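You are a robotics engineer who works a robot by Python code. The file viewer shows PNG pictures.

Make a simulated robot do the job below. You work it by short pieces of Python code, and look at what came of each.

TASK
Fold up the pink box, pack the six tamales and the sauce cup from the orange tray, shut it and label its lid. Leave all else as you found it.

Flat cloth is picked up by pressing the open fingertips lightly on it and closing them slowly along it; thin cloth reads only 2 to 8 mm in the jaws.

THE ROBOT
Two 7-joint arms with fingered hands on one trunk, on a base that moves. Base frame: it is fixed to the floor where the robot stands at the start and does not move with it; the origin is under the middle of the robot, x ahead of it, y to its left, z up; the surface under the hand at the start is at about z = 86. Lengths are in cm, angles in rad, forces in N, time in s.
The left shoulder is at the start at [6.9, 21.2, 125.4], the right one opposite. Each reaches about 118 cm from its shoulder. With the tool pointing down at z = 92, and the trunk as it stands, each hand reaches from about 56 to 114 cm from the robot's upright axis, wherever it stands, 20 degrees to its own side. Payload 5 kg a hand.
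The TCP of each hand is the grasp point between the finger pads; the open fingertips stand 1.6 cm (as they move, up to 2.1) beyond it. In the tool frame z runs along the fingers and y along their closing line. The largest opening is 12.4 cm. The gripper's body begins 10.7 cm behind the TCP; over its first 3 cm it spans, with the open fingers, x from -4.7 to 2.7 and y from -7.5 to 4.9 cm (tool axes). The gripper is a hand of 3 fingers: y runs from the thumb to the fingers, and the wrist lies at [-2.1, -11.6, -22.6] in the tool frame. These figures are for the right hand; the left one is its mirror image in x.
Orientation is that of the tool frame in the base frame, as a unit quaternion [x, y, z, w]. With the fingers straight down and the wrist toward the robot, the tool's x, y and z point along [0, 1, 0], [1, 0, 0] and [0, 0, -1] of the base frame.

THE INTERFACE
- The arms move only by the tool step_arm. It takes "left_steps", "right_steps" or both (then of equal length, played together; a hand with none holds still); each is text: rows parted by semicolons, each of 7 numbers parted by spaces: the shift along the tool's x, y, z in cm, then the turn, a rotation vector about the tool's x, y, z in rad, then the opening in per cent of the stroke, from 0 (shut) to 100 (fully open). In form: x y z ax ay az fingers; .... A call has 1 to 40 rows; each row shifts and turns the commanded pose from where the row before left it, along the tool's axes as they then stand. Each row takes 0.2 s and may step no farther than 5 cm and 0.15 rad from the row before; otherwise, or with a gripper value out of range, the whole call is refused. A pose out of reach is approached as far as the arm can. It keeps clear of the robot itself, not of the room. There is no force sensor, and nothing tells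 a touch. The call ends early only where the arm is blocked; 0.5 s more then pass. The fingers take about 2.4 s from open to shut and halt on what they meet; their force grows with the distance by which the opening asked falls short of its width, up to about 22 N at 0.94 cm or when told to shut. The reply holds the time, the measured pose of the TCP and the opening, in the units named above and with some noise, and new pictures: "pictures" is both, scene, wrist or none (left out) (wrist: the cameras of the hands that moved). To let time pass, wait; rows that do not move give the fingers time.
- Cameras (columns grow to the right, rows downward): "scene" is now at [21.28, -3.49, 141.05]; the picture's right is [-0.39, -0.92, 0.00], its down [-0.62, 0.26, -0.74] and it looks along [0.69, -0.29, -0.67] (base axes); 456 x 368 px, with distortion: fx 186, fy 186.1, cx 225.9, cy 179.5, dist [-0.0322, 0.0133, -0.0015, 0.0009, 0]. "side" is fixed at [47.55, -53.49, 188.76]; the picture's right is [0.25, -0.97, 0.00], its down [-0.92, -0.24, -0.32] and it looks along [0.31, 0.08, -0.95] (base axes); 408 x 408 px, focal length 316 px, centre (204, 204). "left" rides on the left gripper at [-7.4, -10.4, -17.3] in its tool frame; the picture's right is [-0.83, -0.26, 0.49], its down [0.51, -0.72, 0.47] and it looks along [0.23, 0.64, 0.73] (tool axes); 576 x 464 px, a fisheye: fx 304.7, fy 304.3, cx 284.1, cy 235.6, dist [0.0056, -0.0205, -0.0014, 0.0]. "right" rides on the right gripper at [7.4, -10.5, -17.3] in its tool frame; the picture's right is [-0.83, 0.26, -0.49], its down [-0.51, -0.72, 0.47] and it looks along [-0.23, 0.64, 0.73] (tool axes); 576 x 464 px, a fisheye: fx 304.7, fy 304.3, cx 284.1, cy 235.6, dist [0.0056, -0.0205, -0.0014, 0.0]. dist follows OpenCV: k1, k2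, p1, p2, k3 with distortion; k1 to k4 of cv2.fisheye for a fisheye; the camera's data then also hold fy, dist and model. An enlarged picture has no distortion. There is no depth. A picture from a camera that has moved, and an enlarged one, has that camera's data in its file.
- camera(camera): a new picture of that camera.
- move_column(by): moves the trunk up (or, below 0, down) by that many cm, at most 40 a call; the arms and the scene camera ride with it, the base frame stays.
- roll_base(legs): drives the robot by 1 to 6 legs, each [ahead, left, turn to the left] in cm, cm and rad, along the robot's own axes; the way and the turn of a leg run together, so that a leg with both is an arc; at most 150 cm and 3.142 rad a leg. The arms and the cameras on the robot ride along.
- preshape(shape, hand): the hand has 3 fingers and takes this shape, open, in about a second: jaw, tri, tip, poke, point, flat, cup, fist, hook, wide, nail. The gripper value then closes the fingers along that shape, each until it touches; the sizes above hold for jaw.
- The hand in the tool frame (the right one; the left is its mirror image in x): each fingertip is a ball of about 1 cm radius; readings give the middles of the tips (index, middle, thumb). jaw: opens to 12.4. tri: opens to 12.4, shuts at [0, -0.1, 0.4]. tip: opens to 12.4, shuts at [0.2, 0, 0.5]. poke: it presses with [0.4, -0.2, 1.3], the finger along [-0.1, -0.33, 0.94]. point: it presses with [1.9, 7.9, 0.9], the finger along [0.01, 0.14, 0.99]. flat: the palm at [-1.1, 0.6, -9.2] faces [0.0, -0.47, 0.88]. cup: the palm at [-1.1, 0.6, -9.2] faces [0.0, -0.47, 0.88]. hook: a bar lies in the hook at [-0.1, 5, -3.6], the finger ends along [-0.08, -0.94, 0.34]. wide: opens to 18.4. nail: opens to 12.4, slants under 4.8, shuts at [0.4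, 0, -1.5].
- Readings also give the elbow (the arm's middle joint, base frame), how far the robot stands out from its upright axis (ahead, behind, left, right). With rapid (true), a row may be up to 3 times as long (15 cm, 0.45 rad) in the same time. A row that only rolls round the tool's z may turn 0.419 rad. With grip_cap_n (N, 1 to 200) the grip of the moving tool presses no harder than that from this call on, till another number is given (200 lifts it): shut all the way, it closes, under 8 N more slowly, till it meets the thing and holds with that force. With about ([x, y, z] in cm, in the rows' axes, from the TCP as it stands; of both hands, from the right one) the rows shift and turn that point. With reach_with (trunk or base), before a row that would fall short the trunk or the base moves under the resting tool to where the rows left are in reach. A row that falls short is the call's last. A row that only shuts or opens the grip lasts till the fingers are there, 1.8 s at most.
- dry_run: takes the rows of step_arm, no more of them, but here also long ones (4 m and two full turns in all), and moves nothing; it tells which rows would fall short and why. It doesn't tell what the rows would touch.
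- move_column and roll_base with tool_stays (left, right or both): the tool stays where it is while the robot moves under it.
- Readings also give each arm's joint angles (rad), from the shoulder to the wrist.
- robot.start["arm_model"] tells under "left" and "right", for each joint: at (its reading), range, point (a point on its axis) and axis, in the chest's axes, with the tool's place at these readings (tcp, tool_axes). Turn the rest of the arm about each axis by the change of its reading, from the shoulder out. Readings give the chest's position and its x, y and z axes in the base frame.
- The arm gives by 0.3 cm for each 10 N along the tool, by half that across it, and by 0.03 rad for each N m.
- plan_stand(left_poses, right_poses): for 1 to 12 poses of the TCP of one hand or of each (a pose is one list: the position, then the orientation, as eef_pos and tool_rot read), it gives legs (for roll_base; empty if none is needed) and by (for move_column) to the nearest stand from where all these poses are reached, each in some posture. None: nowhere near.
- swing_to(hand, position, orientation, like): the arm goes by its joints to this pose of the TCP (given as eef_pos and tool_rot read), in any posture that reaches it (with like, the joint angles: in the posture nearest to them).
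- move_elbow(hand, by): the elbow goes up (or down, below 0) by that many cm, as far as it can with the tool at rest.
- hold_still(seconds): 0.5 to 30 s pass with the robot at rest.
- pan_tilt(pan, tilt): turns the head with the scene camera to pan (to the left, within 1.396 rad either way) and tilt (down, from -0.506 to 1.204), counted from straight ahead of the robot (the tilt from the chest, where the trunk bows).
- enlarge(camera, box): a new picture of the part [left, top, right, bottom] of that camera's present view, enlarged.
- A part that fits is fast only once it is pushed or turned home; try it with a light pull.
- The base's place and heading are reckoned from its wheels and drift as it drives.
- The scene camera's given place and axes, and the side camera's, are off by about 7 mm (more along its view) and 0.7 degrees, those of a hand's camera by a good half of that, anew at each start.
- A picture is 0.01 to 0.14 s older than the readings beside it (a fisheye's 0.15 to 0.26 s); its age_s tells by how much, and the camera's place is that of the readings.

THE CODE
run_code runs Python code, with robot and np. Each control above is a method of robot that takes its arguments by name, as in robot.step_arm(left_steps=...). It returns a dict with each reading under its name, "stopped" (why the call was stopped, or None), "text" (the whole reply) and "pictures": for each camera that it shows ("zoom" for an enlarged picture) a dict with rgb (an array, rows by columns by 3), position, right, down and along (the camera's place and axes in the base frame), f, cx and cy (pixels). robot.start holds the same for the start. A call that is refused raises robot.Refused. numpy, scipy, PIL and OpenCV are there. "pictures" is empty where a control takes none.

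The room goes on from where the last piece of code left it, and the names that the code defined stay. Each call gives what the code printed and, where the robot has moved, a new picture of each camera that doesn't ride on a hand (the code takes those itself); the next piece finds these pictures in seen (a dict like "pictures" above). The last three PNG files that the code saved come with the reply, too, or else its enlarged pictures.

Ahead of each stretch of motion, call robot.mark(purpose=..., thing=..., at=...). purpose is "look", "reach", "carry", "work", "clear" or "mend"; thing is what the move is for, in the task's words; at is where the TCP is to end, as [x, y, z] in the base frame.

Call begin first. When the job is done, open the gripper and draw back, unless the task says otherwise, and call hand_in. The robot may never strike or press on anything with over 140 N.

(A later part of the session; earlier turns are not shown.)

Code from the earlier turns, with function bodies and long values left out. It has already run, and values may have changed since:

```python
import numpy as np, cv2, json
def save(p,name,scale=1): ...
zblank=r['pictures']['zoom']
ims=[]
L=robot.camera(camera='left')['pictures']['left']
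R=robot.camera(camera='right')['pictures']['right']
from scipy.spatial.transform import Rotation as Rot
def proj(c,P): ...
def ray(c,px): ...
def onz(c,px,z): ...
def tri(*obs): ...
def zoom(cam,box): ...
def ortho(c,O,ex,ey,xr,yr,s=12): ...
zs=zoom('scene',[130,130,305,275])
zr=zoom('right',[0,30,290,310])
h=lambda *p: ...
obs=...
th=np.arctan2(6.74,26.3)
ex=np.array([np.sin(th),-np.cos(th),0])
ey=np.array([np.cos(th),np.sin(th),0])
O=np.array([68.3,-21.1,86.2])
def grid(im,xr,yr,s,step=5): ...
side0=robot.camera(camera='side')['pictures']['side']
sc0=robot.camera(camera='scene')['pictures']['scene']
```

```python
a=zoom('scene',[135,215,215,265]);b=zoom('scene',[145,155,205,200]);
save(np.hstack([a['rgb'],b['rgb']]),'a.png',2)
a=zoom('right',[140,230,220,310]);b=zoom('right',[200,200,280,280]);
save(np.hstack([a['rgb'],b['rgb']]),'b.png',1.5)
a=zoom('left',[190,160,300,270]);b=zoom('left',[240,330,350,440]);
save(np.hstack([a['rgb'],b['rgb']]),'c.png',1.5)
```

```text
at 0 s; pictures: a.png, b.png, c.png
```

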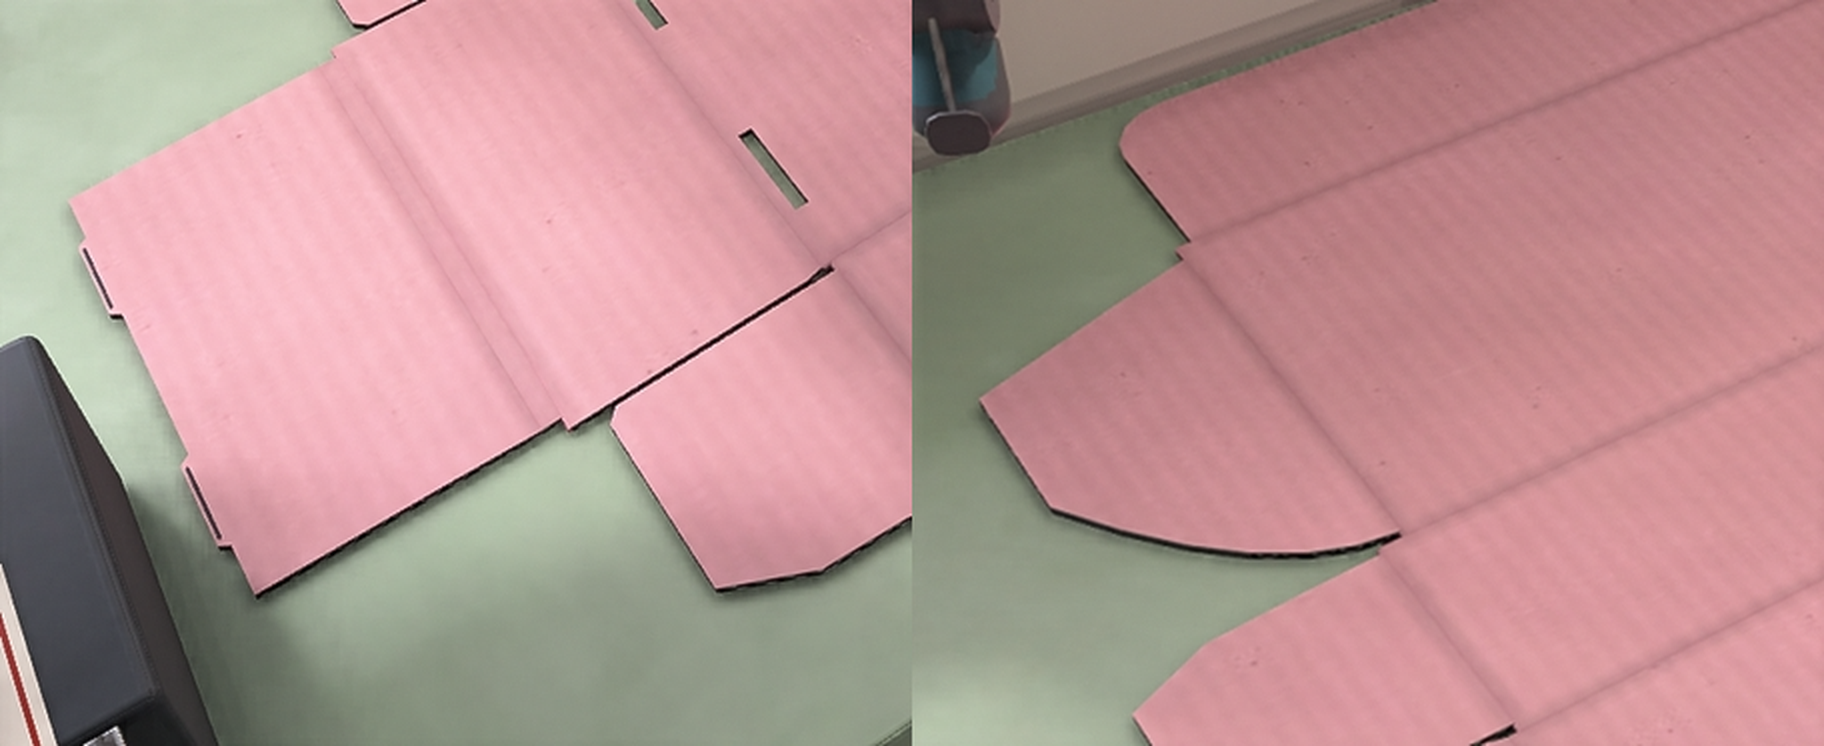

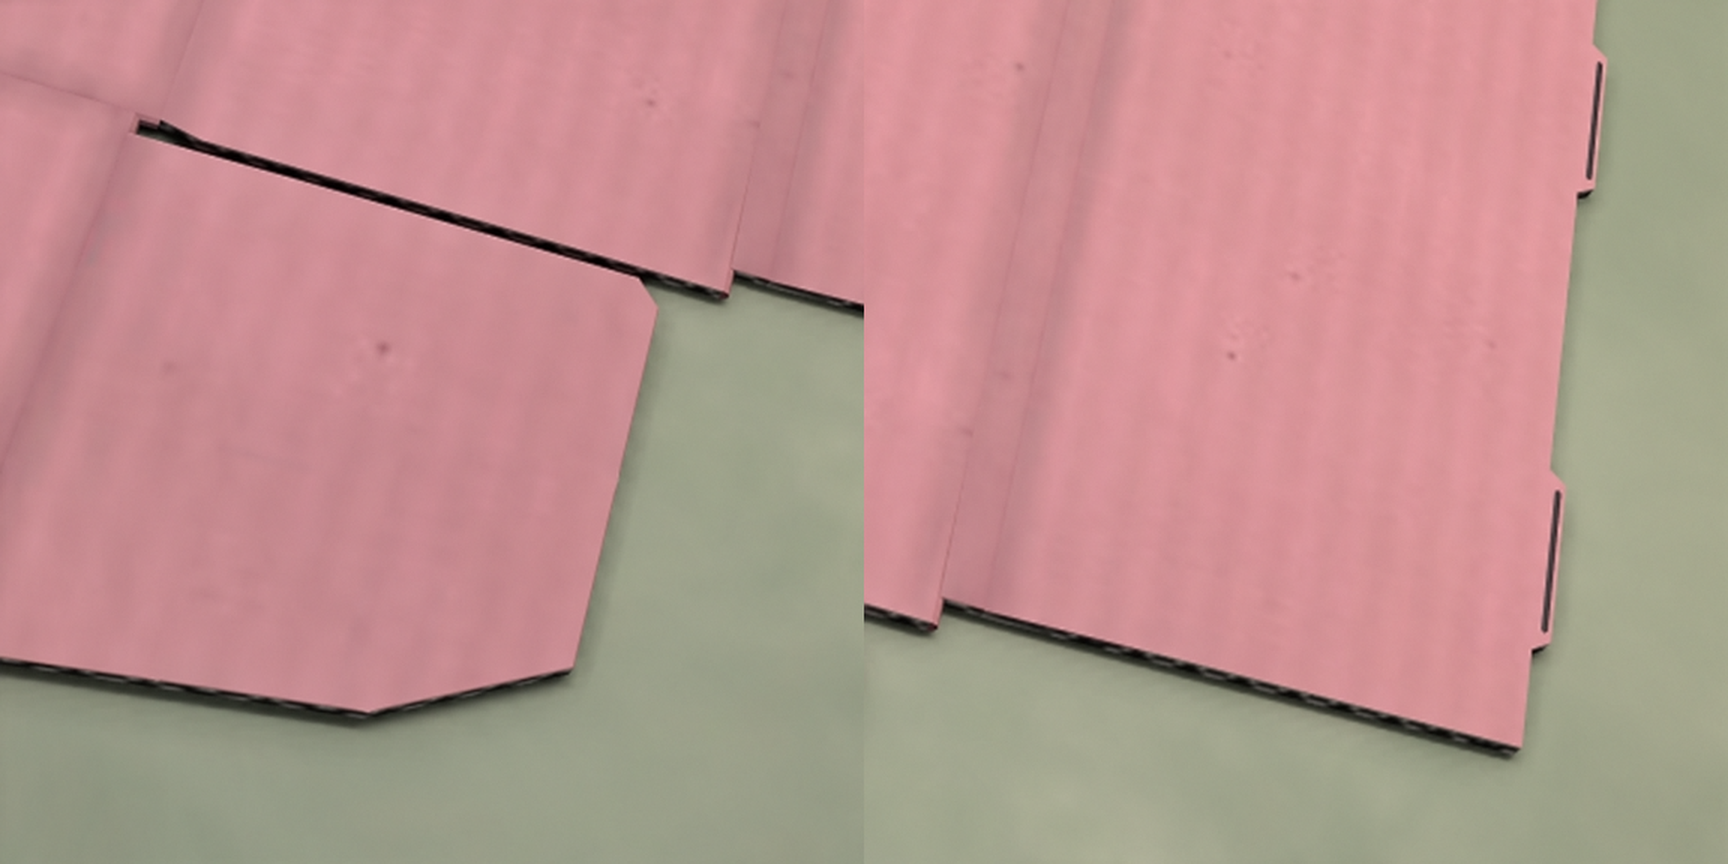

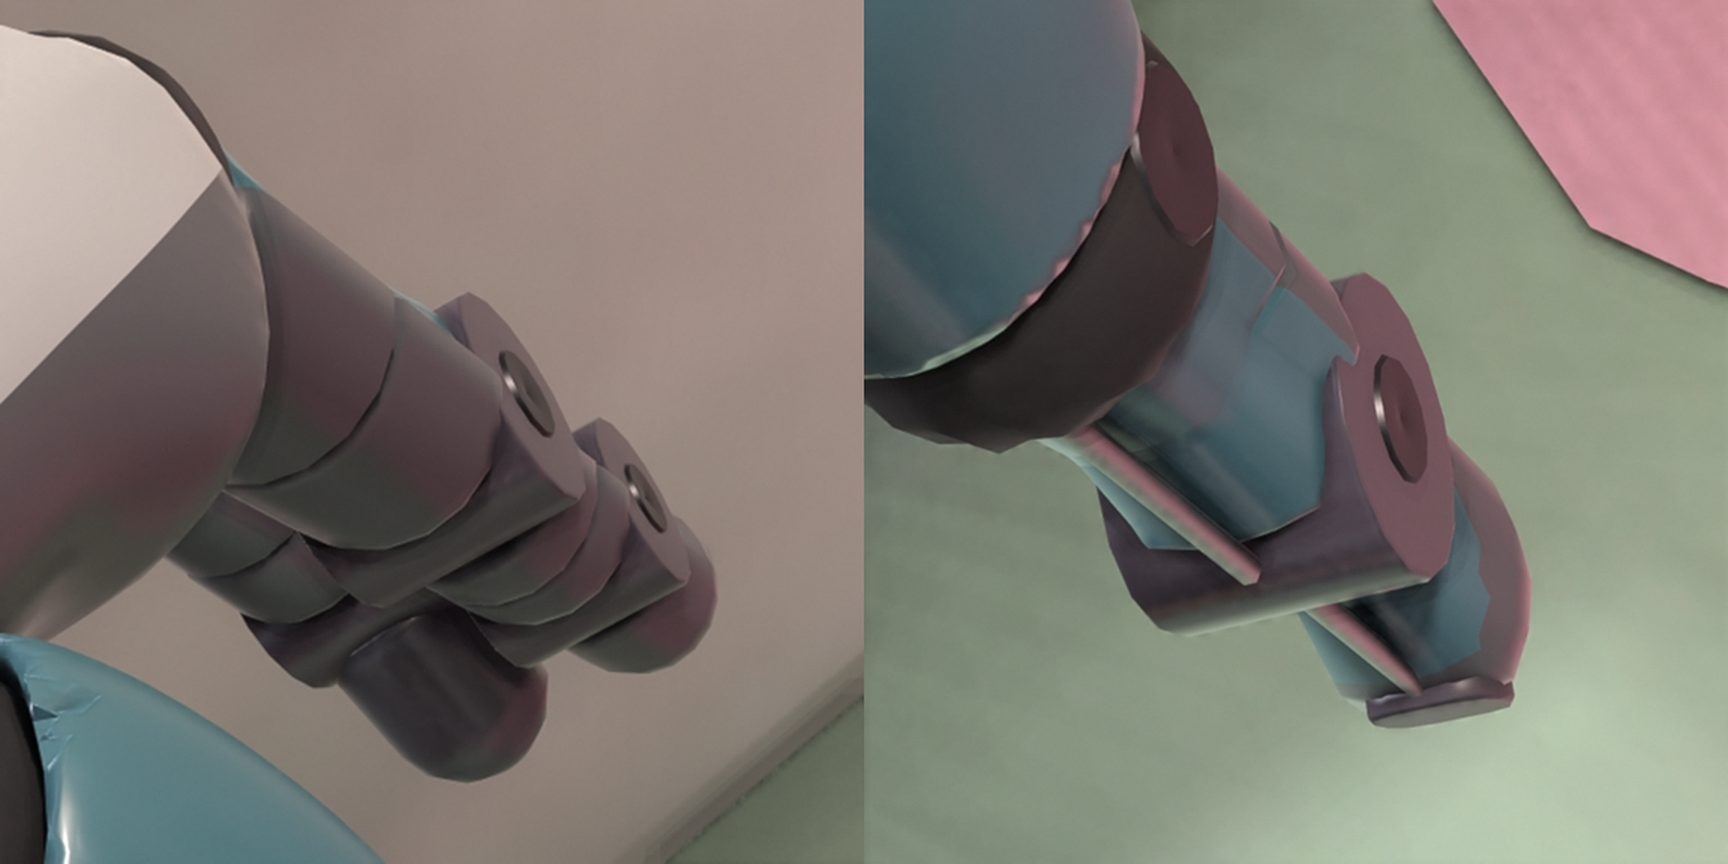

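```python
from scipy.optimize import least_squares
AM=robot.start['arm_model']
def fk(side,q,st,full=False):
    m=AM[side];Rm=np.eye(3);t=np.zeros(3);pts=[]
    for i in range(7):
        p=np.array(m['point'][i]);a=np.array(m['axis'][i]);a=a/np.linalg.norm(a)
        pts.append(Rm@p+t)
        Ri=Rot.from_rotvec(a*(q[i]-m['at'][i])).as_matrix()
        t=t+Rm@(p-Ri@p);Rm=Rm@Ri
    C=np.array(st['chest axes']).T;c=np.array(st['chest position'])
    P=C@(Rm@np.array(m['tcp'])+t)+c;Rt=C@Rm@np.array(m['tool_axes']).T
    if full: return P,Rt,np.array([C@p+c for p in pts])
    return P,Rt
S0=robot.start
for s in ['left','right']:
    print(fk(s,S0[s+'_joint angles'],S0,True))
def ik(side,P,Rt,st,q0,wq=0.02):
    rg=np.array(AM[side]['range']);mid=rg.mean(1);hw=(rg[:,1]-rg[:,0])/2
    def f(q):
        p,r=fk(side,q,st);return np.r_[(p-P),30*Rot.from_matrix(r@Rt.T).as_rotvec(),wq*(q-q0),0.3*((q-mid)/hw)**3]
    s=least_squares(f,np.clip(q0,rg[:,0]+1e-3,rg[:,1]-1e-3),bounds=(rg[:,0],rg[:,1]))
    return s.x,np.linalg.norm(s.fun[:6])
def frame(z,y):
    z=np.array(z,float);z/=np.linalg.norm(z);y=np.array(y,float);y=y-z*(y@z);y/=np.linalg.norm(y)
    return np.stack([np.cross(y,z),y,z],1)
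# candidates in robot frame: robot at u=6,v=-70
def rb(u,v,w,u0=6,v0=-70): return np.array([v-v0,-(u-u0),86+w])
dr=lambda u,v,w: np.array([v,-u,w],float)
tests={'R front nail':('right',(6,-15,1),frame(dr(0,.6,-.8),dr(0,1,0))),
'R front up':('right',(6,-5,7),frame(dr(0,0,-1),dr(0,1,0))),
'R side':('right',(14,0,3),frame(dr(0,0,-1),dr(-1,0,0))),
'R side nail':('right',(30,0,1),frame(dr(-.6,0,-.8),dr(-1,0,0))),
'R lid nail':('right',(20,26,1),frame(dr(-.6,0,-.8),dr(-1,0,0))),
'R far tam':('right',(66,0,3),frame(dr(0,0,-1),dr(-1,1,0))),
'R near tam':('right',(66,-13,3),frame(dr(0,0,-1),dr(-1,0,0))),
'L hold':('left',(-5,0,1),frame(dr(0,0,-1),dr(1,0,0))),
'L side nail':('left',(-30,0,1),frame(dr(.6,0,-.8),dr(1,0,0))),
'L label':('left',(-38,-12,10),frame(dr(0,1,-.2),dr(0,0,1))),
}
for k,(s,p,Rt) in tests.items():
    q,e=ik(s,rb(*p),Rt,S0,np.array([0.8,1.0,-0.6,1.6,0.3,-0.8,0.8]))
    print(k,q,round(e,2),fk(s,q,S0,True)[2][3])
```

```text
(array([ 86.4 ,   1.55, 104.14]), array([[-0.,  1., -0.],
       [ 1.,  0.,  0.],
       [ 0., -0., -1.]]), array([[  6.84,  12.81, 125.47],
       [  6.84,  21.19, 125.47],
       [ 18.59,  24.06, 117.74],
       [ 47.95,  28.66, 101.91],
       [ 58.54,  21.15, 108.52],
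       [ 74.84,   3.65, 126.7 ],
       [ 78.14,   3.67, 122.32]]))
(array([ 53.89, -50.91, 107.49]), array([[-0.,  1., -0.],
       [ 1.,  0., -0.],
       [-0., -0., -1.]]), array([[  6.84, -12.78, 125.47],
       [  6.84, -21.15, 125.47],
       [  7.98, -29.18, 137.32],
       [ 13.59, -49.5 , 163.58],
       [ 24.12, -52.37, 153.93],
       [ 42.33, -53.04, 130.05],
       [ 45.63, -53.04, 125.65]]))
R front nail [ 0.37  0.28 -0.74  2.36 -0.75 -1.16  0.79] 0.0 [  5.75 -31.94  78.74]
R front up [ 1.86  0.62 -1.62  2.12  0.73 -1.49  1.56] 0.0 [ 47.36 -45.91 118.68]
R side [ 1.52  0.73 -1.16  1.68  1.65 -1.19 -0.78] 0.0 [ 40.67 -50.62 108.49]
R side nail [ 0.97  0.71 -0.38  1.39  2.07 -1.45 -1.4 ] 0.0 [ 28.19 -51.34  94.9 ]
R lid nail [ 1.66  0.19 -0.38  0.16  1.7  -1.57 -1.83] 3.3 [ 52.17 -28.99 111.85]
R far tam [ 0.98  1.19 -0.44  1.37  1.72 -1.19 -0.9 ] 0.0 [ 19.28 -65.04 110.62]
R near tam [-0.36  1.94  0.18  1.44 -0.45  1.15  1.13] 0.0 [ 22.16 -65.56 135.19]
L hold [ 1.48  0.76 -1.13  1.67  1.66 -1.19 -0.84] 0.0 [ 39.05  51.97 107.71]
L side nail [ 1.03  0.81 -0.4   1.19  2.17 -1.6  -1.54] 0.0 [28.01 55.03 98.88]
L label [-0.16  1.27 -0.15  2.11 -1.61 -1.11  2.51] 0.0 [  1.41  66.74 111.45]
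at 0 s; pictures: none, as the robot has not moved
```

```python
FE={}
for s in (1,-1):
    for n,p in dict(inN=(31.0,-7.7),inF=(31.0,7.6),slN=(13.2,-4.4),slF=(13.2,4.3),earN=(21.2,-14.6),earF=(21.2,14.6),flA=(20.1,29.2),flB=(20.1,23.4),lidC=(12.6,32),notch=(13.2,16.5),tuck=(11.7,39.4),oN=(21.8,-8.4),oF=(21.8,8.3)).items():
        FE[n+('R' if s>0 else 'L')]=np.array([s*p[0],p[1]])
FE['thumb']=np.array([0,-16.0])
def pinkness(im):
    im=im.astype(np.float32);r,g,b=im[...,0],im[...,1],im[...,2]
    return np.clip(((r-g)/(r+20)-0.06)/0.14,0,1)*np.clip((b-g)/(r+20)*20+1.2,0,1)*np.clip((r-60)/50,0,1)
def zoom_at(cam,c,P,half):
    uv=proj(c,P)[0];H,W=c['rgb'].shape[:2]
    if not(4<uv[0]<W-4 and 4<uv[1]<H-4) or (P-c['position'])@c['along']<0: return None
    x=min(max(uv[0],half),W-half);y=min(max(uv[1],half),H-half)
    return zoom(cam,[x-half,y-half,x+half,y+half])
SC=30;TP={}
for n,p in FE.items():
    z=zoom_at('side',side0,O+p[0]*ex+p[1]*ey,34)
    TP[n]=pinkness(ortho(z,O,ex,ey,(p[0]-1.9,p[0]+1.9),(p[1]-1.9,p[1]+1.9),SC))[:114,:114]
# mirror-average is not used; hidden ones are dropped
save(np.vstack([np.hstack([(TP[n]*255).astype(np.uint8) for n in list(FE)[i:i+9]]) for i in (0,9,18)]),'a.png')
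```

```text
at 0 s; pictures: a.png
```

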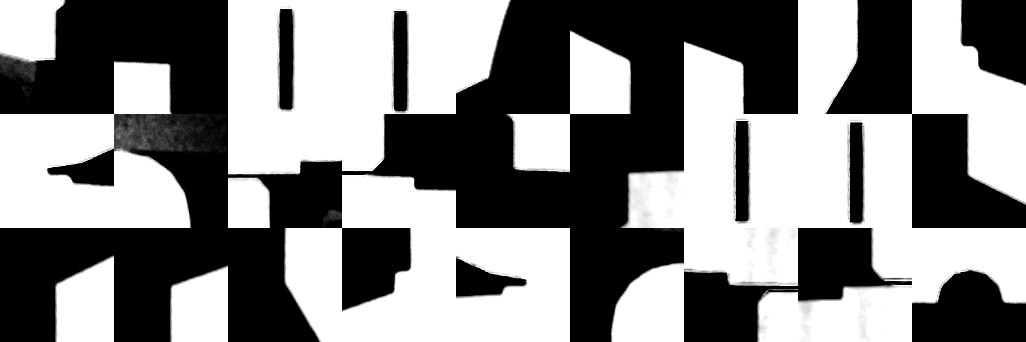

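```python
for n in ['inNR','earNR']: TP.pop(n)
OBS=[]
def axes(c): return np.stack([c['right'],c['down'],c['along']],1)
def observe(cam,Ob,exb,eyb,epoch,names=None,rng=2.4,thr=0.93,fix=lambda cam,c:c):
    c=robot.camera(camera=cam)['pictures'][cam];out=[]
    for n in (names or TP):
        p=FE[n];P=Ob+p[0]*exb+p[1]*eyb
        cf=fix(cam,c)
        dist=np.linalg.norm(P-cf['position'])
        half=max(34,min(90,c['f']*(rng+2.2)*1.3/dist))
        z=zoom_at(cam,cf,P,half)
        if z is None: continue
        zf=fix(cam,z)
        m=1.9+rng
        im=pinkness(ortho(zf,Ob,exb,eyb,(p[0]-m,p[0]+m),(p[1]-m,p[1]+m),SC))
        res=cv2.matchTemplate(im,TP[n],cv2.TM_CCOEFF_NORMED);_,sc,_,loc=cv2.minMaxLoc(res)
        if sc<thr: continue
        d=np.array([loc[0]/SC-rng,rng-loc[1]/SC])
        X=Ob+(p[0]+d[0])*exb+(p[1]+d[1])*eyb
        dc=np.linalg.solve(axes(zf),X-zf['position']); dw=axes(z)@dc
        out.append(dict(cam=cam,n=n,ep=epoch,pos=c['position'].copy(),A=axes(c),d=np.linalg.solve(axes(c),dw/np.linalg.norm(dw)),sc=sc,off=d))
    print(cam,[(o['n'],tuple(np.round(o['off'],1).tolist())) for o in out])
    return out
for cam in ['side','scene','left','right']:
    OBS+=observe(cam,O,ex,ey,0,thr=0.9)
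```

```text
side [('inFR', (0.0, 0.0)), ('slNR', (0.0, 0.0)), ('slFR', (0.0, 0.0)), ('earFR', (0.0, 0.0)), ('flAR', (0.0, 0.0)), ('flBR', (0.0, 0.0)), ('lidCR', (0.0, 0.0)), ('notchR', (0.0, 0.0)), ('tuckR', (0.0, 0.0)), ('oNR', (0.0, 0.0)), ('oFR', (0.0, 0.0)), ('inNL', (0.0, 0.0)), ('inFL', (0.0, 0.0)), ('slNL', (0.0, 0.0)), ('slFL', (0.0, 0.0)), ('earNL', (0.0, 0.0)), ('earFL', (0.0, 0.0)), ('flAL', (0.0, 0.0)), ('flBL', (0.0, 0.0)), ('lidCL', (0.0, 0.0)), ('notchL', (0.0, 0.0)), ('tuckL', (0.0, 0.0)), ('oNL', (0.0, 0.0)), ('oFL', (0.0, 0.0)), ('thumb', (0.0, 0.0))]
scene [('inFR', (1.8, -1.3)), ('slNR', (1.6, -1.3)), ('slFR', (1.6, -1.2)), ('earFR', (1.7, -1.2)), ('flAR', (1.6, -1.2)), ('flBR', (1.6, -1.1)), ('lidCR', (1.5, -1.2)), ('notchR', (1.6, -1.2)), ('tuckR', (1.5, -1.1)), ('oNR', (1.7, -1.4)), ('oFR', (1.7, -1.2)), ('inNL', (1.0, -1.1)), ('inFL', (1.1, -0.9)), ('slNL', (1.2, -1.1)), ('slFL', (1.2, -1.1)), ('earNL', (1.0, -1.2)), ('earFL', (1.2, -1.0)), ('flAL', (1.3, -1.0)), ('flBL', (1.2, -1.0)), ('lidCL', (1.3, -1.0)), ('notchL', (1.2, -1.0)), ('tuckL', (1.4, -1.1)), ('oNL', (1.0, -1.1)), ('oFL', (1.1, -1.0)), ('thumb', (1.4, -1.4))]
left [('flAR', (-0.4, -1.4)), ('flBR', (-0.4, -1.4)), ('lidCR', (-0.4, -1.5)), ('notchR', (-0.2, -1.2)), ('tuckR', (-0.4, -1.7)), ('slFL', (0.3, -1.4)), ('earFL', (0.3, -1.6)), ('flAL', (0.2, -1.7)), ('flBL', (0.2, -1.6)), ('lidCL', (0.1, -1.7)), ('notchL', (0.2, -1.5)), ('tuckL', (0.1, -1.8))]
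right [('inFR', (1.0, 0.0)), ('slNR', (1.0, -0.1)), ('slFR', (0.9, -0.1)), ('earFR', (0.9, 0.0)), ('flAR', (0.8, 0.0)), ('flBR', (0.8, 0.0)), ('lidCR', (0.8, -0.1)), ('notchR', (0.8, -0.1)), ('tuckR', (0.8, 0.0)), ('oNR', (1.0, -0.1)), ('oFR', (0.9, -0.0)), ('slNL', (1.0, -0.3)), ('slFL', (1.0, -0.3)), ('earFL', (1.0, -0.4)), ('flAL', (0.9, -0.4)), ('flBL', (0.9, -0.3)), ('lidCL', (0.8, -0.3)), ('notchL', (0.9, -0.3)), ('tuckL', (0.8, -0.3)), ('oFL', (1.0, -0.4)), ('thumb', (1.1, -0.2))]
at 0 s; pictures: 131_zoom.png, 132_zoom.png, 133_zoom.png
```

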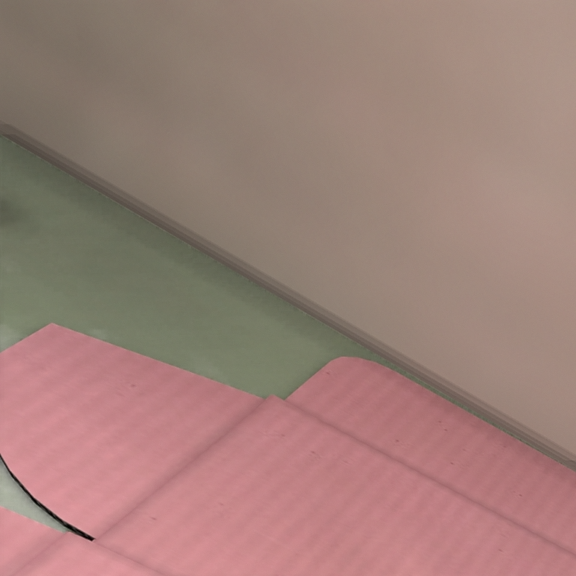

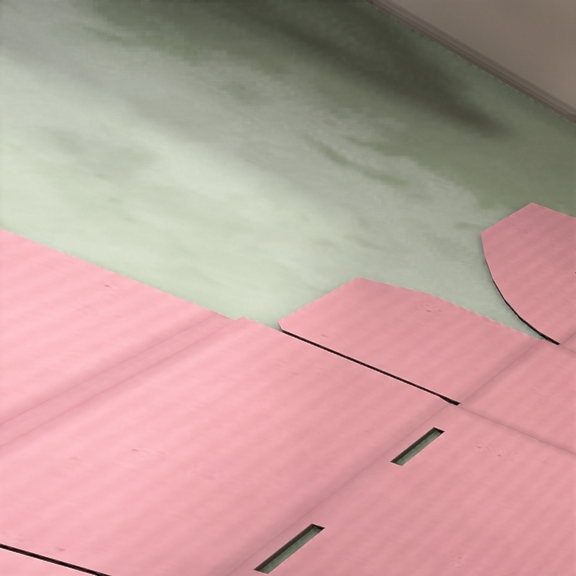

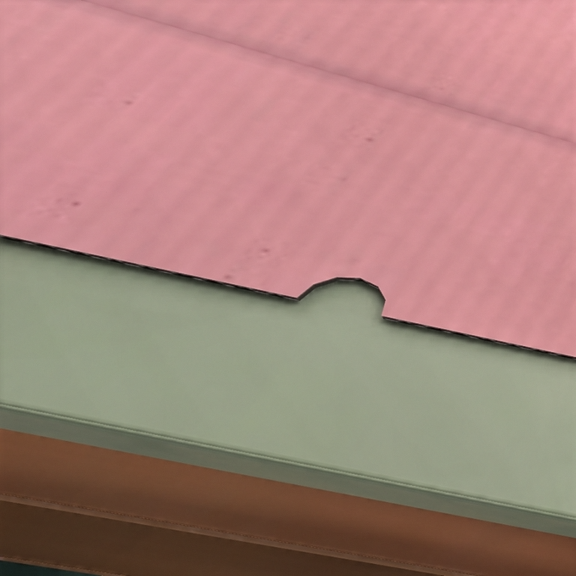

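```python
CAMS=['side','scene','left','right'];NM=list(TP)
CAL={c:np.zeros(6) for c in CAMS}
def bundle(OBS,zprior=(86.2,0.5),nep=2):
    ci=np.array([CAMS.index(o['cam']) for o in OBS]);ni=np.array([NM.index(o['n']) for o in OBS]);ep=np.array([o['ep'] for o in OBS])
    pos=np.array([o['pos'] for o in OBS]);A=np.array([o['A'] for o in OBS]);D=np.array([o['d'] for o in OBS])
    X0=np.array([(O+FE[n][0]*ex+FE[n][1]*ey)[:2] for n in NM])
    sg=np.array([[.4,.4,.7,.008,.008,.008]]*2+[[.25,.25,.4,.005,.005,.005]]*2)
    def un(x): return x[:24].reshape(4,6),x[24],x[25:25+3*(nep-1)].reshape(-1,3),x[25+3*(nep-1):].reshape(-1,2)
    def f(x):
        cal,z,dr_,X=un(x);P=np.c_[X[ni],np.full(len(ni),z)]
        dd=np.vstack([np.zeros(3),dr_])[np.where(ci==0,0,ep)]
        c_,s_=np.cos(dd[:,2]),np.sin(dd[:,2]);q=P[:,:2]-O[:2]
        P[:,0]=O[0]+dd[:,0]+c_*q[:,0]-s_*q[:,1];P[:,1]=O[1]+dd[:,1]+s_*q[:,0]+c_*q[:,1]
        Pc=np.linalg.solve(A,(P-pos)[...,None])[...,0]-cal[ci,:3]
        Pc=Rot.from_rotvec(-cal[ci,3:]).apply(Pc);r=np.linalg.norm(Pc,axis=1,keepdims=True)
        e=(Pc/r-D/np.linalg.norm(D,axis=1,keepdims=True))*r/0.08
        return np.r_[e.ravel(),(cal/sg).ravel(),(z-zprior[0])/zprior[1],(dr_/[2,2,.03]).ravel()]
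    x0=np.r_[np.zeros(24),86.2,np.zeros(3*(nep-1)),X0.ravel()]
    s=least_squares(f,x0,loss='soft_l1',f_scale=2);cal,z,d,X=un(s.x)
    cov=np.linalg.pinv(s.jac.T@s.jac)
    print('rms',np.sqrt(np.mean(s.fun[:3*len(OBS)]**2)*1.5)*0.08,'z',z,'+-',np.sqrt(cov[24,24]),'drift',d.tolist())
    for i,c in enumerate(CAMS): CAL[c]=cal[i];print(c,cal[i,:3],np.degrees(cal[i,3:]))
    # similarity fit of the template
    F=np.array([FE[n] for n in NM]);M=np.zeros((2*len(F),4));M[0::2]=np.c_[F[:,1],F[:,0],np.ones(len(F)),np.zeros(len(F))];M[1::2]=np.c_[-F[:,0],F[:,1],np.zeros(len(F)),np.ones(len(F))]
    a,b,tx,ty=np.linalg.lstsq(M,X.ravel(),rcond=None)[0]
    print('scale',np.hypot(a,b),'th',np.arctan2(b,a),'O',tx,ty)
    return dict(z=z,drift=d,X=X,th=np.arctan2(b,a),O=np.array([tx,ty]),scale=np.hypot(a,b))
DRIFT=np.zeros(3)
def fix(cam,c):
    c=dict(c);A=axes(c);k=CAL[cam];p=c['position']+A@k[:3];A=A@Rot.from_rotvec(k[3:]).as_matrix()
    if cam=='side':
        Rz=Rot.from_rotvec([0,0,DRIFT[2]]).as_matrix();p=O+np.r_[DRIFT[:2],0]+Rz@(p-O);A=Rz@A
    c['position']=p;c['right'],c['down'],c['along']=A.T;return c
B0=bundle(OBS)
def pic(cam): return fix(cam,robot.camera(camera=cam)['pictures'][cam])
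def zm(cam,box): return fix(cam,zoom(cam,box))
a=zm('side',[0,205,70,275]);b=zm('scene',[80,225,170,315])
save(a,'a.png',2)
```

```text
rms 0.013303439622228456 z 86.46181914066167 +- 0.3041408536631691 drift [[-3.122641826063352e-20, 2.779963192376317e-20, 2.8503083002132496e-21]]
side [0.21 0.16 0.08] [-0.21  0.13 -0.39]
scene [-0.09  0.48  1.18] [ 0.34 -0.6  -0.26]
left [-0.1  -0.45 -0.05] [ 0.46  0.05 -0.18]
right [-0.22  0.12 -0.35] [-0.09 -0.17 -0.04]
scale 0.9927149417066832 th 0.2571971931084933 O 67.67961209798428 -21.953531443086348
at 0 s; pictures: a.png
```

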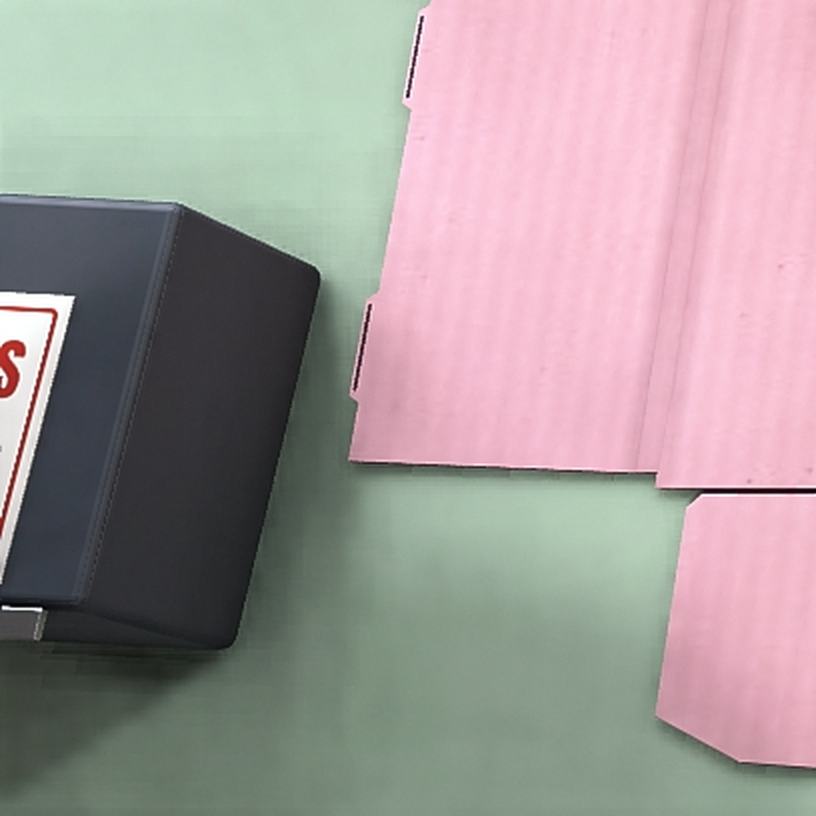

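```python
class Fr:
    def __init__(s,O,th): s.O=np.array(O,float);s.th=th;s.R=np.stack([[np.sin(th),-np.cos(th),0],[np.cos(th),np.sin(th),0],[0,0,1.]],1)
    def p(s,*x): return s.O+s.R@np.array(x,float).ravel()
    def d(s,*x): return s.R@np.array(x,float).ravel()
    def inv(s,P): return (np.array(P,float)-s.O)@s.R
    def F(s,z,y): return frame(s.d(z),s.d(y))
ZT=B0['z']-0.2
BX=Fr([*B0['O'],ZT],B0['th'])
for pa,pb in [((180,205),(563,98)),((74,296),(519,184)),((80,603),(652,350)),((232,648),(712,445)),((44,608),(628,376))]:
    X,e=tri((a,h(*pa)),(b,h(*pb)));print(BX.inv(X),np.round(e,2))
LAST=dict(robot.start);CMD={}
def meas(s,r=None):
    r=r or LAST;return np.array(r[s+'_eef_pos'],float),Rot.from_quat(r[s+'_tool_rot']).as_matrix()
def sync(s): CMD[s]=[*meas(s),CMD[s][2] if s in CMD else 100.]
sync('left');sync('right')
def interp(s,wps,v=3.5,w=0.12,gs=8.):
    P,R,g=CMD[s];out=[]
    for wp in wps:
        P1,R1,g1=wp[:3];P1=P if P1 is None else np.array(P1,float);R1=R if R1 is None else R1;g1=g if g1 is None else g1
        rv=Rot.from_matrix(R.T@R1).as_rotvec()
        n=int(max(1,np.ceil(np.linalg.norm(P1-P)/v-1e-6),np.ceil(np.linalg.norm(rv)/w-1e-6),np.ceil(abs(g1-g)/gs-1e-6)))
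        if len(wp)>3: n=wp[3]
        for i in range(1,n+1):
            t=i/n;out.append((P+(P1-P)*t,R@Rot.from_rotvec(rv*t).as_matrix(),g+(g1-g)*t))
        P,R,g=P1,R1,g1
    return out
def torows(start,poses):
    P,R=start[:2];rows=[]
    for P1,R1,g in poses:
        rows.append(' '.join('%.4f'%x for x in np.r_[R.T@(P1-P),Rot.from_matrix(R.T@R1).as_rotvec(),np.clip(g,0,100)]));P,R=P1,R1
    return ';'.join(rows)
def report(sides=('left','right')):
    for s in sides:
        P,R=meas(s);print(s,'tcp',BX.inv(P),'err',(P-CMD[s][0])@BX.R,'rot',np.round(Rot.from_matrix(R@CMD[s][1].T).as_rotvec()@BX.R,3).tolist(),'w',LAST[s+'_gripper_width'],'elbow',BX.inv(LAST[s+'_elbow']),'q',np.array(LAST[s+'_joint angles']))
def upd(r):
    LAST.update({k:v for k,v in r.items() if k!='pictures'});return r
def go(left=None,right=None,dry=False,v=3.5,w=0.12,quiet=False,**kw):
    ps={s:interp(s,x,v,w) for s,x in (('left',left),('right',right)) if x}
    n=max(len(p) for p in ps.values())
    for s in ps: ps[s]+= [ps[s][-1]]*(n-len(ps[s]))
    if dry:
        k=int(np.ceil(n/40));idx=sorted(set(list(range(k-1,n,k))+[n-1]))
        r=robot.dry_run(**{s+'_steps':torows(CMD[s],[ps[s][i] for i in idx]) for s in ps});print(n,'rows:',r['text']);return r
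    for i in range(0,n,40):
        r=upd(robot.step_arm(**{s+'_steps':torows(CMD[s],ps[s][i:i+40]) for s in ps},**kw))
        for s in ps: CMD[s]=list(ps[s][i:i+40][-1])
        if r['stopped']:
            print('STOPPED',r['stopped']);report(ps)
            for s in ps: sync(s)
            raise RuntimeError('stopped: '+r['text'][:600])
    if not quiet: report(ps)
    return r
def mark(purpose,thing,at): robot.mark(purpose=purpose,thing=thing,at=[round(float(x),1) for x in at])
RL=frame([0,0,-1],[0,-1,0])
go(left=[([68,9,101],RL,70)],dry=True)
print(robot.plan_stand(left_poses=[list(BX.p(-5,-2,1))+list(Rot.from_matrix(BX.F((0,0,-1),(1,0,0))).as_quat())],right_poses=[list(BX.p(66,0,3))+list(Rot.from_matrix(BX.F((0,0,-1),(-1,1,0))).as_quat())])['text'])
```

```text
[-32.61  -2.07   7.17] [0.03 0.03]
[-34.76  -4.63   7.44] [0.03 0.03]
[-33.07 -12.66   7.42] [0.03 0.03]
[-33.12 -12.74   0.19] [0.05 0.05]
[-33.97 -12.83   7.3 ] [0.05 0.05]
14 rows: every row is in reach
left fingertips at the last pose, as now bent (base frame): [[67.1, 1.8, 100.6], [69.6, 1.8, 100.5], [68.0, 16.1, 100.8]]
legs: [[15.0, -30.0, 0.0]]
by: -10.0
at 0 s; pictures: scene, side
```

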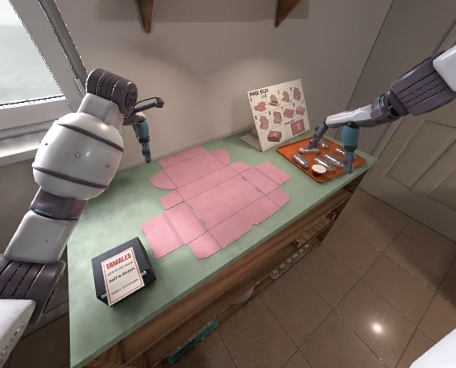

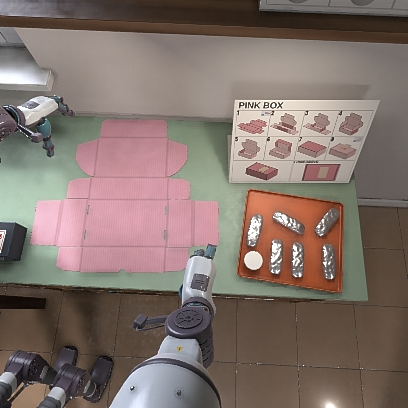

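```python
mark('reach','pink box',BX.p(5,18,18))
r=upd(robot.roll_base(legs=[[-6.6,-13.4,0.259],[0,-30,0]]));print(r['text'])
r=upd(robot.pan_tilt(pan=-0.1,tilt=0.75))
sync('left');sync('right');report()
for cam in ['scene','left','right']:
    OBS+=observe(cam,BX.p(0,0,0.2),BX.R[:,0],BX.R[:,1],1,thr=0.92,rng=3.0,fix=fix)
B1=bundle(OBS)
save(np.hstack([pic('left')['rgb'],pic('right')['rgb']]),'a.png')
```

```text
time: 4.5
left_eef_pos: [86.01, -19.93, 104.11]
left_tool_rot: [0.607, 0.794, 0.0, 0.0]
left_gripper_width: 12.35
left_shape: jaw
left_fingertips: [[-0.87, 7.1, 0.39], [1.56, 7.1, 0.51], [-0.04, -7.24, 0.2]]
left_joint angles: [1.442, 0.201, -0.637, 1.569, 0.363, -1.73, 0.632]
left_elbow: [41.49, -3.83, 101.78]
right_eef_pos: [68.37, -78.86, 107.37]
right_tool_rot: [0.608, 0.794, 0.0, -0.001]
right_gripper_width: 12.37
right_shape: jaw
right_fingertips: [[0.88, 7.15, 0.39], [-1.59, 7.18, 0.51], [0.05, -7.17, 0.24]]
right_joint angles: [0.358, 2.546, -0.562, 2.208, 0.506, 0.023, 1.841]
right_elbow: [28.92, -88.3, 163.71]
trunk travel left (down, up): [-44.7, 11.6]
robot x, y, heading: [3.25, -43.66, 0.262]
stands out: [96.0, 26.0, 37.2, 61.9]
chest position: [7.9, -42.78, 126.38]
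chest axes: [[0.8677, 0.236, -0.4375], [-0.2619, 0.9651, 0.0012], [0.4225, 0.1135, 0.8992]]
head pan, tilt: [-0.398, 0.731]
left tcp [ 2.5  18.24 17.8 ] err [0. 0. 0.] rot [0.0, 0.0, 0.0] w 12.35 elbow [-24.11 -20.3   15.56] q [ 1.44  0.2  -0.64  1.57  0.36 -1.73  0.63]
right tcp [ 55.16 -13.72  21.14] err [0. 0. 0.] rot [0.0, 0.0, 0.0] w 12.37 elbow [ 54.09 -54.24  77.16] q [ 0.36  2.55 -0.56  2.21  0.51  0.02  1.84]
scene [('inFR', (0.2, -0.1)), ('slNR', (0.3, -0.1)), ('slFR', (0.3, -0.1)), ('earFR', (0.2, -0.2)), ('flAR', (0.1, -0.3)), ('flBR', (0.1, -0.3)), ('lidCR', (0.1, -0.4)), ('notchR', (0.2, -0.2)), ('tuckR', (0.1, -0.3)), ('oNR', (2.0, -2.2)), ('oFR', (0.2, -0.1)), ('slNL', (0.5, -0.2)), ('slFL', (0.4, -0.3)), ('earNL', (0.6, -0.2)), ('earFL', (0.5, -0.4)), ('notchL', (0.4, -0.4)), ('oNL', (-2.0, -1.8)), ('oFL', (0.5, -0.4)), ('thumb', (0.4, -0.1))]
left [('slFR', (0.4, -0.1)), ('earFR', (0.3, -0.0)), ('flAR', (0.2, -0.1)), ('flBR', (0.2, -0.1)), ('lidCR', (0.2, -0.2)), ('notchR', (0.3, -0.1)), ('tuckR', (0.2, -0.3)), ('oFR', (0.3, -0.0)), ('earFL', (0.5, -0.4))]
right [('inFR', (0.1, -0.2)), ('slNR', (0.2, -0.2)), ('slFR', (0.1, -0.2)), ('earFR', (0.1, -0.3)), ('flAR', (0.1, -0.4)), ('flBR', (0.1, -0.3)), ('lidCR', (0.1, -0.5)), ('notchR', (0.2, -0.3)), ('tuckR', (0.1, -0.5)), ('oNR', (0.2, -0.1)), ('oFR', (0.1, -0.2)), ('earFL', (0.1, -0.4)), ('flAL', (0.2, -0.5)), ('flBL', (0.2, -0.5)), ('lidCL', (0.2, -0.6)), ('notchL', (0.2, -0.4)), ('tuckL', (0.1, -0.6))]
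rms 0.232015321817785 z 86.70201259014478 +- 0.2856818498399705 drift [[-0.06409172243294828, -0.5198715427918235, 0.005044349452049045]]
side [0.03 0.1  0.17] [-0.27  0.21 -0.43]
scene [-0.05  0.5   1.39] [ 0.42 -0.54 -0.29]
left [-0.02 -0.3  -0.22] [ 0.58  0.11 -0.26]
right [-0.27  0.05 -0.42] [-0.09 -0.05 -0.06]
scale 0.9885946500687987 th 0.25763163277721596 O 67.57140889759647 -22.058597230824706
at 6 s; pictures: scene, side, a.png
```

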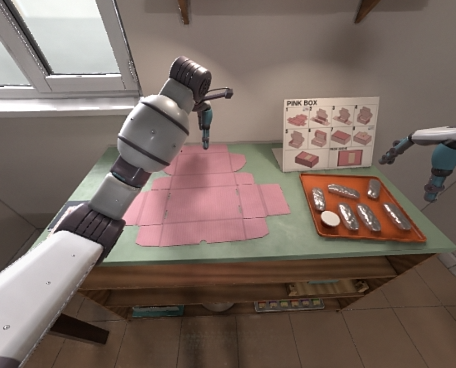

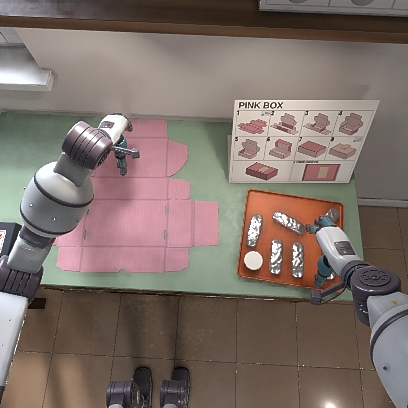

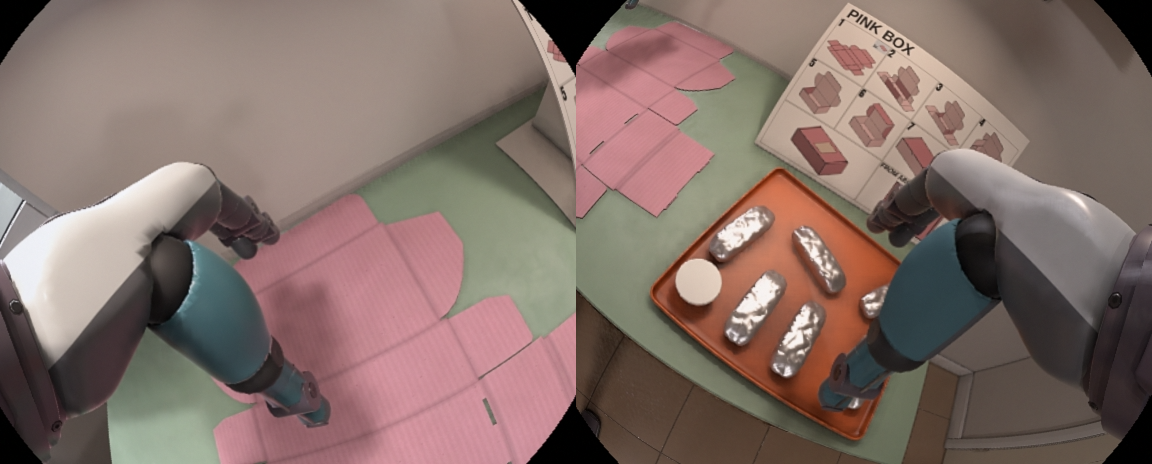

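```python
OBS=[o for o in OBS if not(o['ep']==1 and o['cam']=='scene' and o['n'] in('oNR','oNL'))]
def setB(B):
    global DRIFT,BX,ZT
    DRIFT=B['drift'][0];Rz=Rot.from_rotvec([0,0,DRIFT[2]]).as_matrix()[:2,:2];ZT=B['z']-0.2
    BX=Fr([*(O[:2]+DRIFT[:2]+Rz@(B['O']-O[:2])),ZT],B['th']+DRIFT[2])
B1=bundle(OBS);setB(B1)
trayR=zoom('right',[60,150,340,430]);trayS=zoom('scene',[290,160,435,260])
def Rz_(a): return Rot.from_rotvec([0,0,np.radians(a)]).as_matrix()
def ori(yaw,tilt=0,roll=0):
    """yaw: direction of tool y from +v, to the left in deg; tilt: fingers lean toward tool y (wrist lower)"""
    R=frame([0,0,-1],[0,1,0])
    return BX.R@Rz_(yaw)@R@Rot.from_rotvec([-np.radians(tilt),0,0]).as_matrix()@Rot.from_rotvec([0,np.radians(roll),0]).as_matrix()
print(BX.R.T@ori(0,30))
L=[(BX.p(-6,-1,9),ori(-90),60)];Rr=[(BX.p(30,-14,19),ori(12,8),60),(BX.p(10,-15,9),ori(25,15),30)]
go(left=L,right=Rr,dry=True)
```

```text
rms 0.030283150795977362 z 86.49205749749049 +- 0.2690086192386804 drift [[-0.08339368747038074, -0.3549343462756149, 0.005014310357217638]]
side [0.16 0.1  0.06] [-0.18  0.19 -0.36]
scene [-0.14  0.42  1.29] [ 0.37 -0.57 -0.24]
left [-0.12 -0.4  -0.  ] [ 0.64  0.07 -0.2 ]
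right [-0.26  0.02 -0.3 ] [-0.11 -0.02 -0.  ]
scale 0.9925393726013557 th 0.25660211942852973 O 67.80734152409701 -22.007221627327176
[[-1.    0.    0.  ]
 [-0.    0.87  0.5 ]
 [ 0.    0.5  -0.87]]
15 rows: right hand would fall short: row 8, 9, 10, 11, 12, 13, 14 (row 8: joint 4 at its end (1 is at the shoulder); short by 2.0 cm and 0.017 rad; the last pose is in reach with the trunk moved by 5.0 cm; with reach_with the robot looks for a place from which the rows are in reach)
left fingertips at the last pose, as now bent (base frame): [[66.2, -23.9, 94.8], [68.6, -23.3, 94.7], [63.4, -9.9, 95.0]]
right fingertips at the last pose, as now bent (base frame): [[60.4, -30.8, 96.8], [62.2, -32.6, 96.7], [50.4, -40.4, 93.3]]
at 6 s; pictures: scene, side, 203_zoom.png, 204_zoom.png
```

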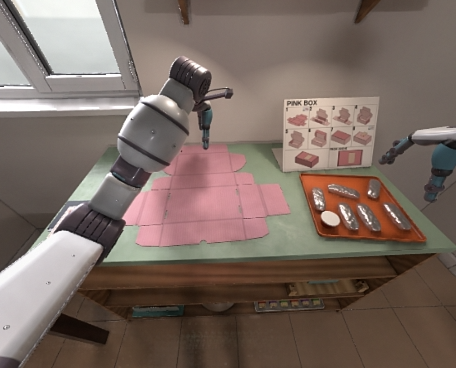

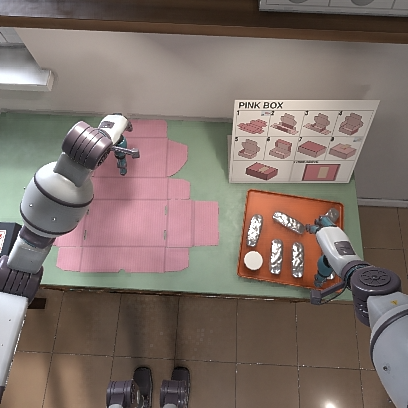

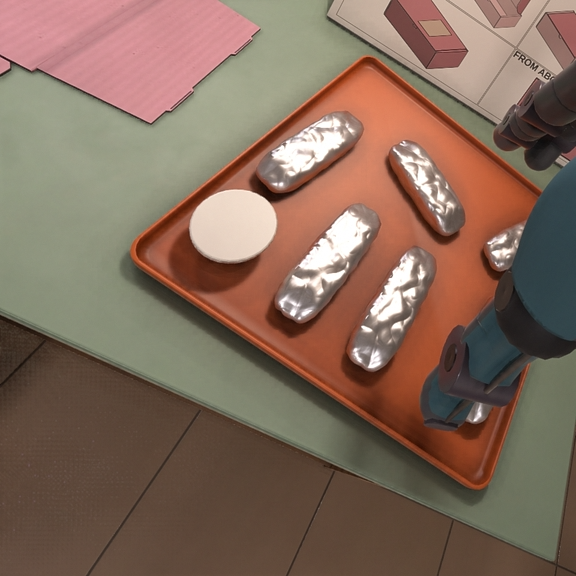

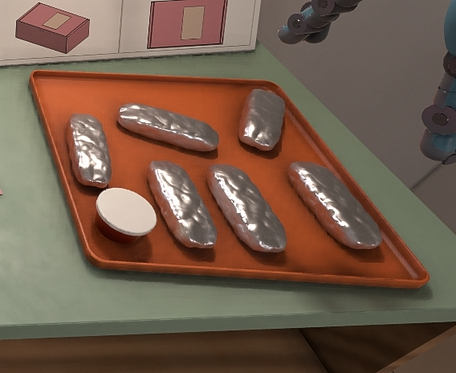

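```python
mark('reach','pink box',BX.p(-6,-1,9))
r=upd(robot.move_column(by=10));print(r['text'])
sync('left');sync('right')
L=[(BX.p(-6,-1,9),ori(-90),60)];Rr=[(BX.p(10,-15,9),ori(25,15),30)]
go(left=L,right=Rr,dry=True)
```

```text
time: 7.5
left_eef_pos: [86.14, -19.72, 113.65]
left_tool_rot: [0.608, 0.794, -0.002, -0.002]
left_gripper_width: 12.36
left_shape: jaw
left_fingertips: [[-0.87, 7.1, 0.39], [1.63, 7.13, 0.48], [-0.04, -7.24, 0.2]]
left_joint angles: [1.159, 0.063, -0.476, 1.395, 0.204, -1.662, 0.457]
left_elbow: [38.75, -10.81, 112.1]
right_eef_pos: [68.43, -78.84, 117.08]
right_tool_rot: [0.608, 0.794, 0.0, -0.002]
right_gripper_width: 12.37
right_shape: jaw
right_fingertips: [[0.88, 7.15, 0.39], [-1.59, 7.18, 0.51], [0.05, -7.17, 0.24]]
right_joint angles: [-0.04, 2.546, -0.468, 2.112, 0.867, 0.033, 1.538]
right_elbow: [29.26, -87.68, 173.48]
trunk travel left (down, up): [-54.7, 1.6]
robot x, y, heading: [3.24, -43.63, 0.262]
stands out: [96.2, 26.0, 30.6, 60.4]
chest position: [3.02, -43.88, 136.78]
chest axes: [[0.9477, 0.2575, -0.1886], [-0.262, 0.9651, 0.0008], [0.1822, 0.0487, 0.9821]]
head pan, tilt: [-0.099, 0.752]
15 rows: every row is in reach
left fingertips at the last pose, as now bent (base frame): [[66.1, -24.0, 95.2], [68.6, -23.4, 95.1], [63.3, -9.9, 95.4]]
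right fingertips at the last pose, as now bent (base frame): [[60.5, -30.8, 96.9], [62.2, -32.6, 96.9], [50.5, -40.4, 93.4]]
at 7 s; pictures: scene, side
```

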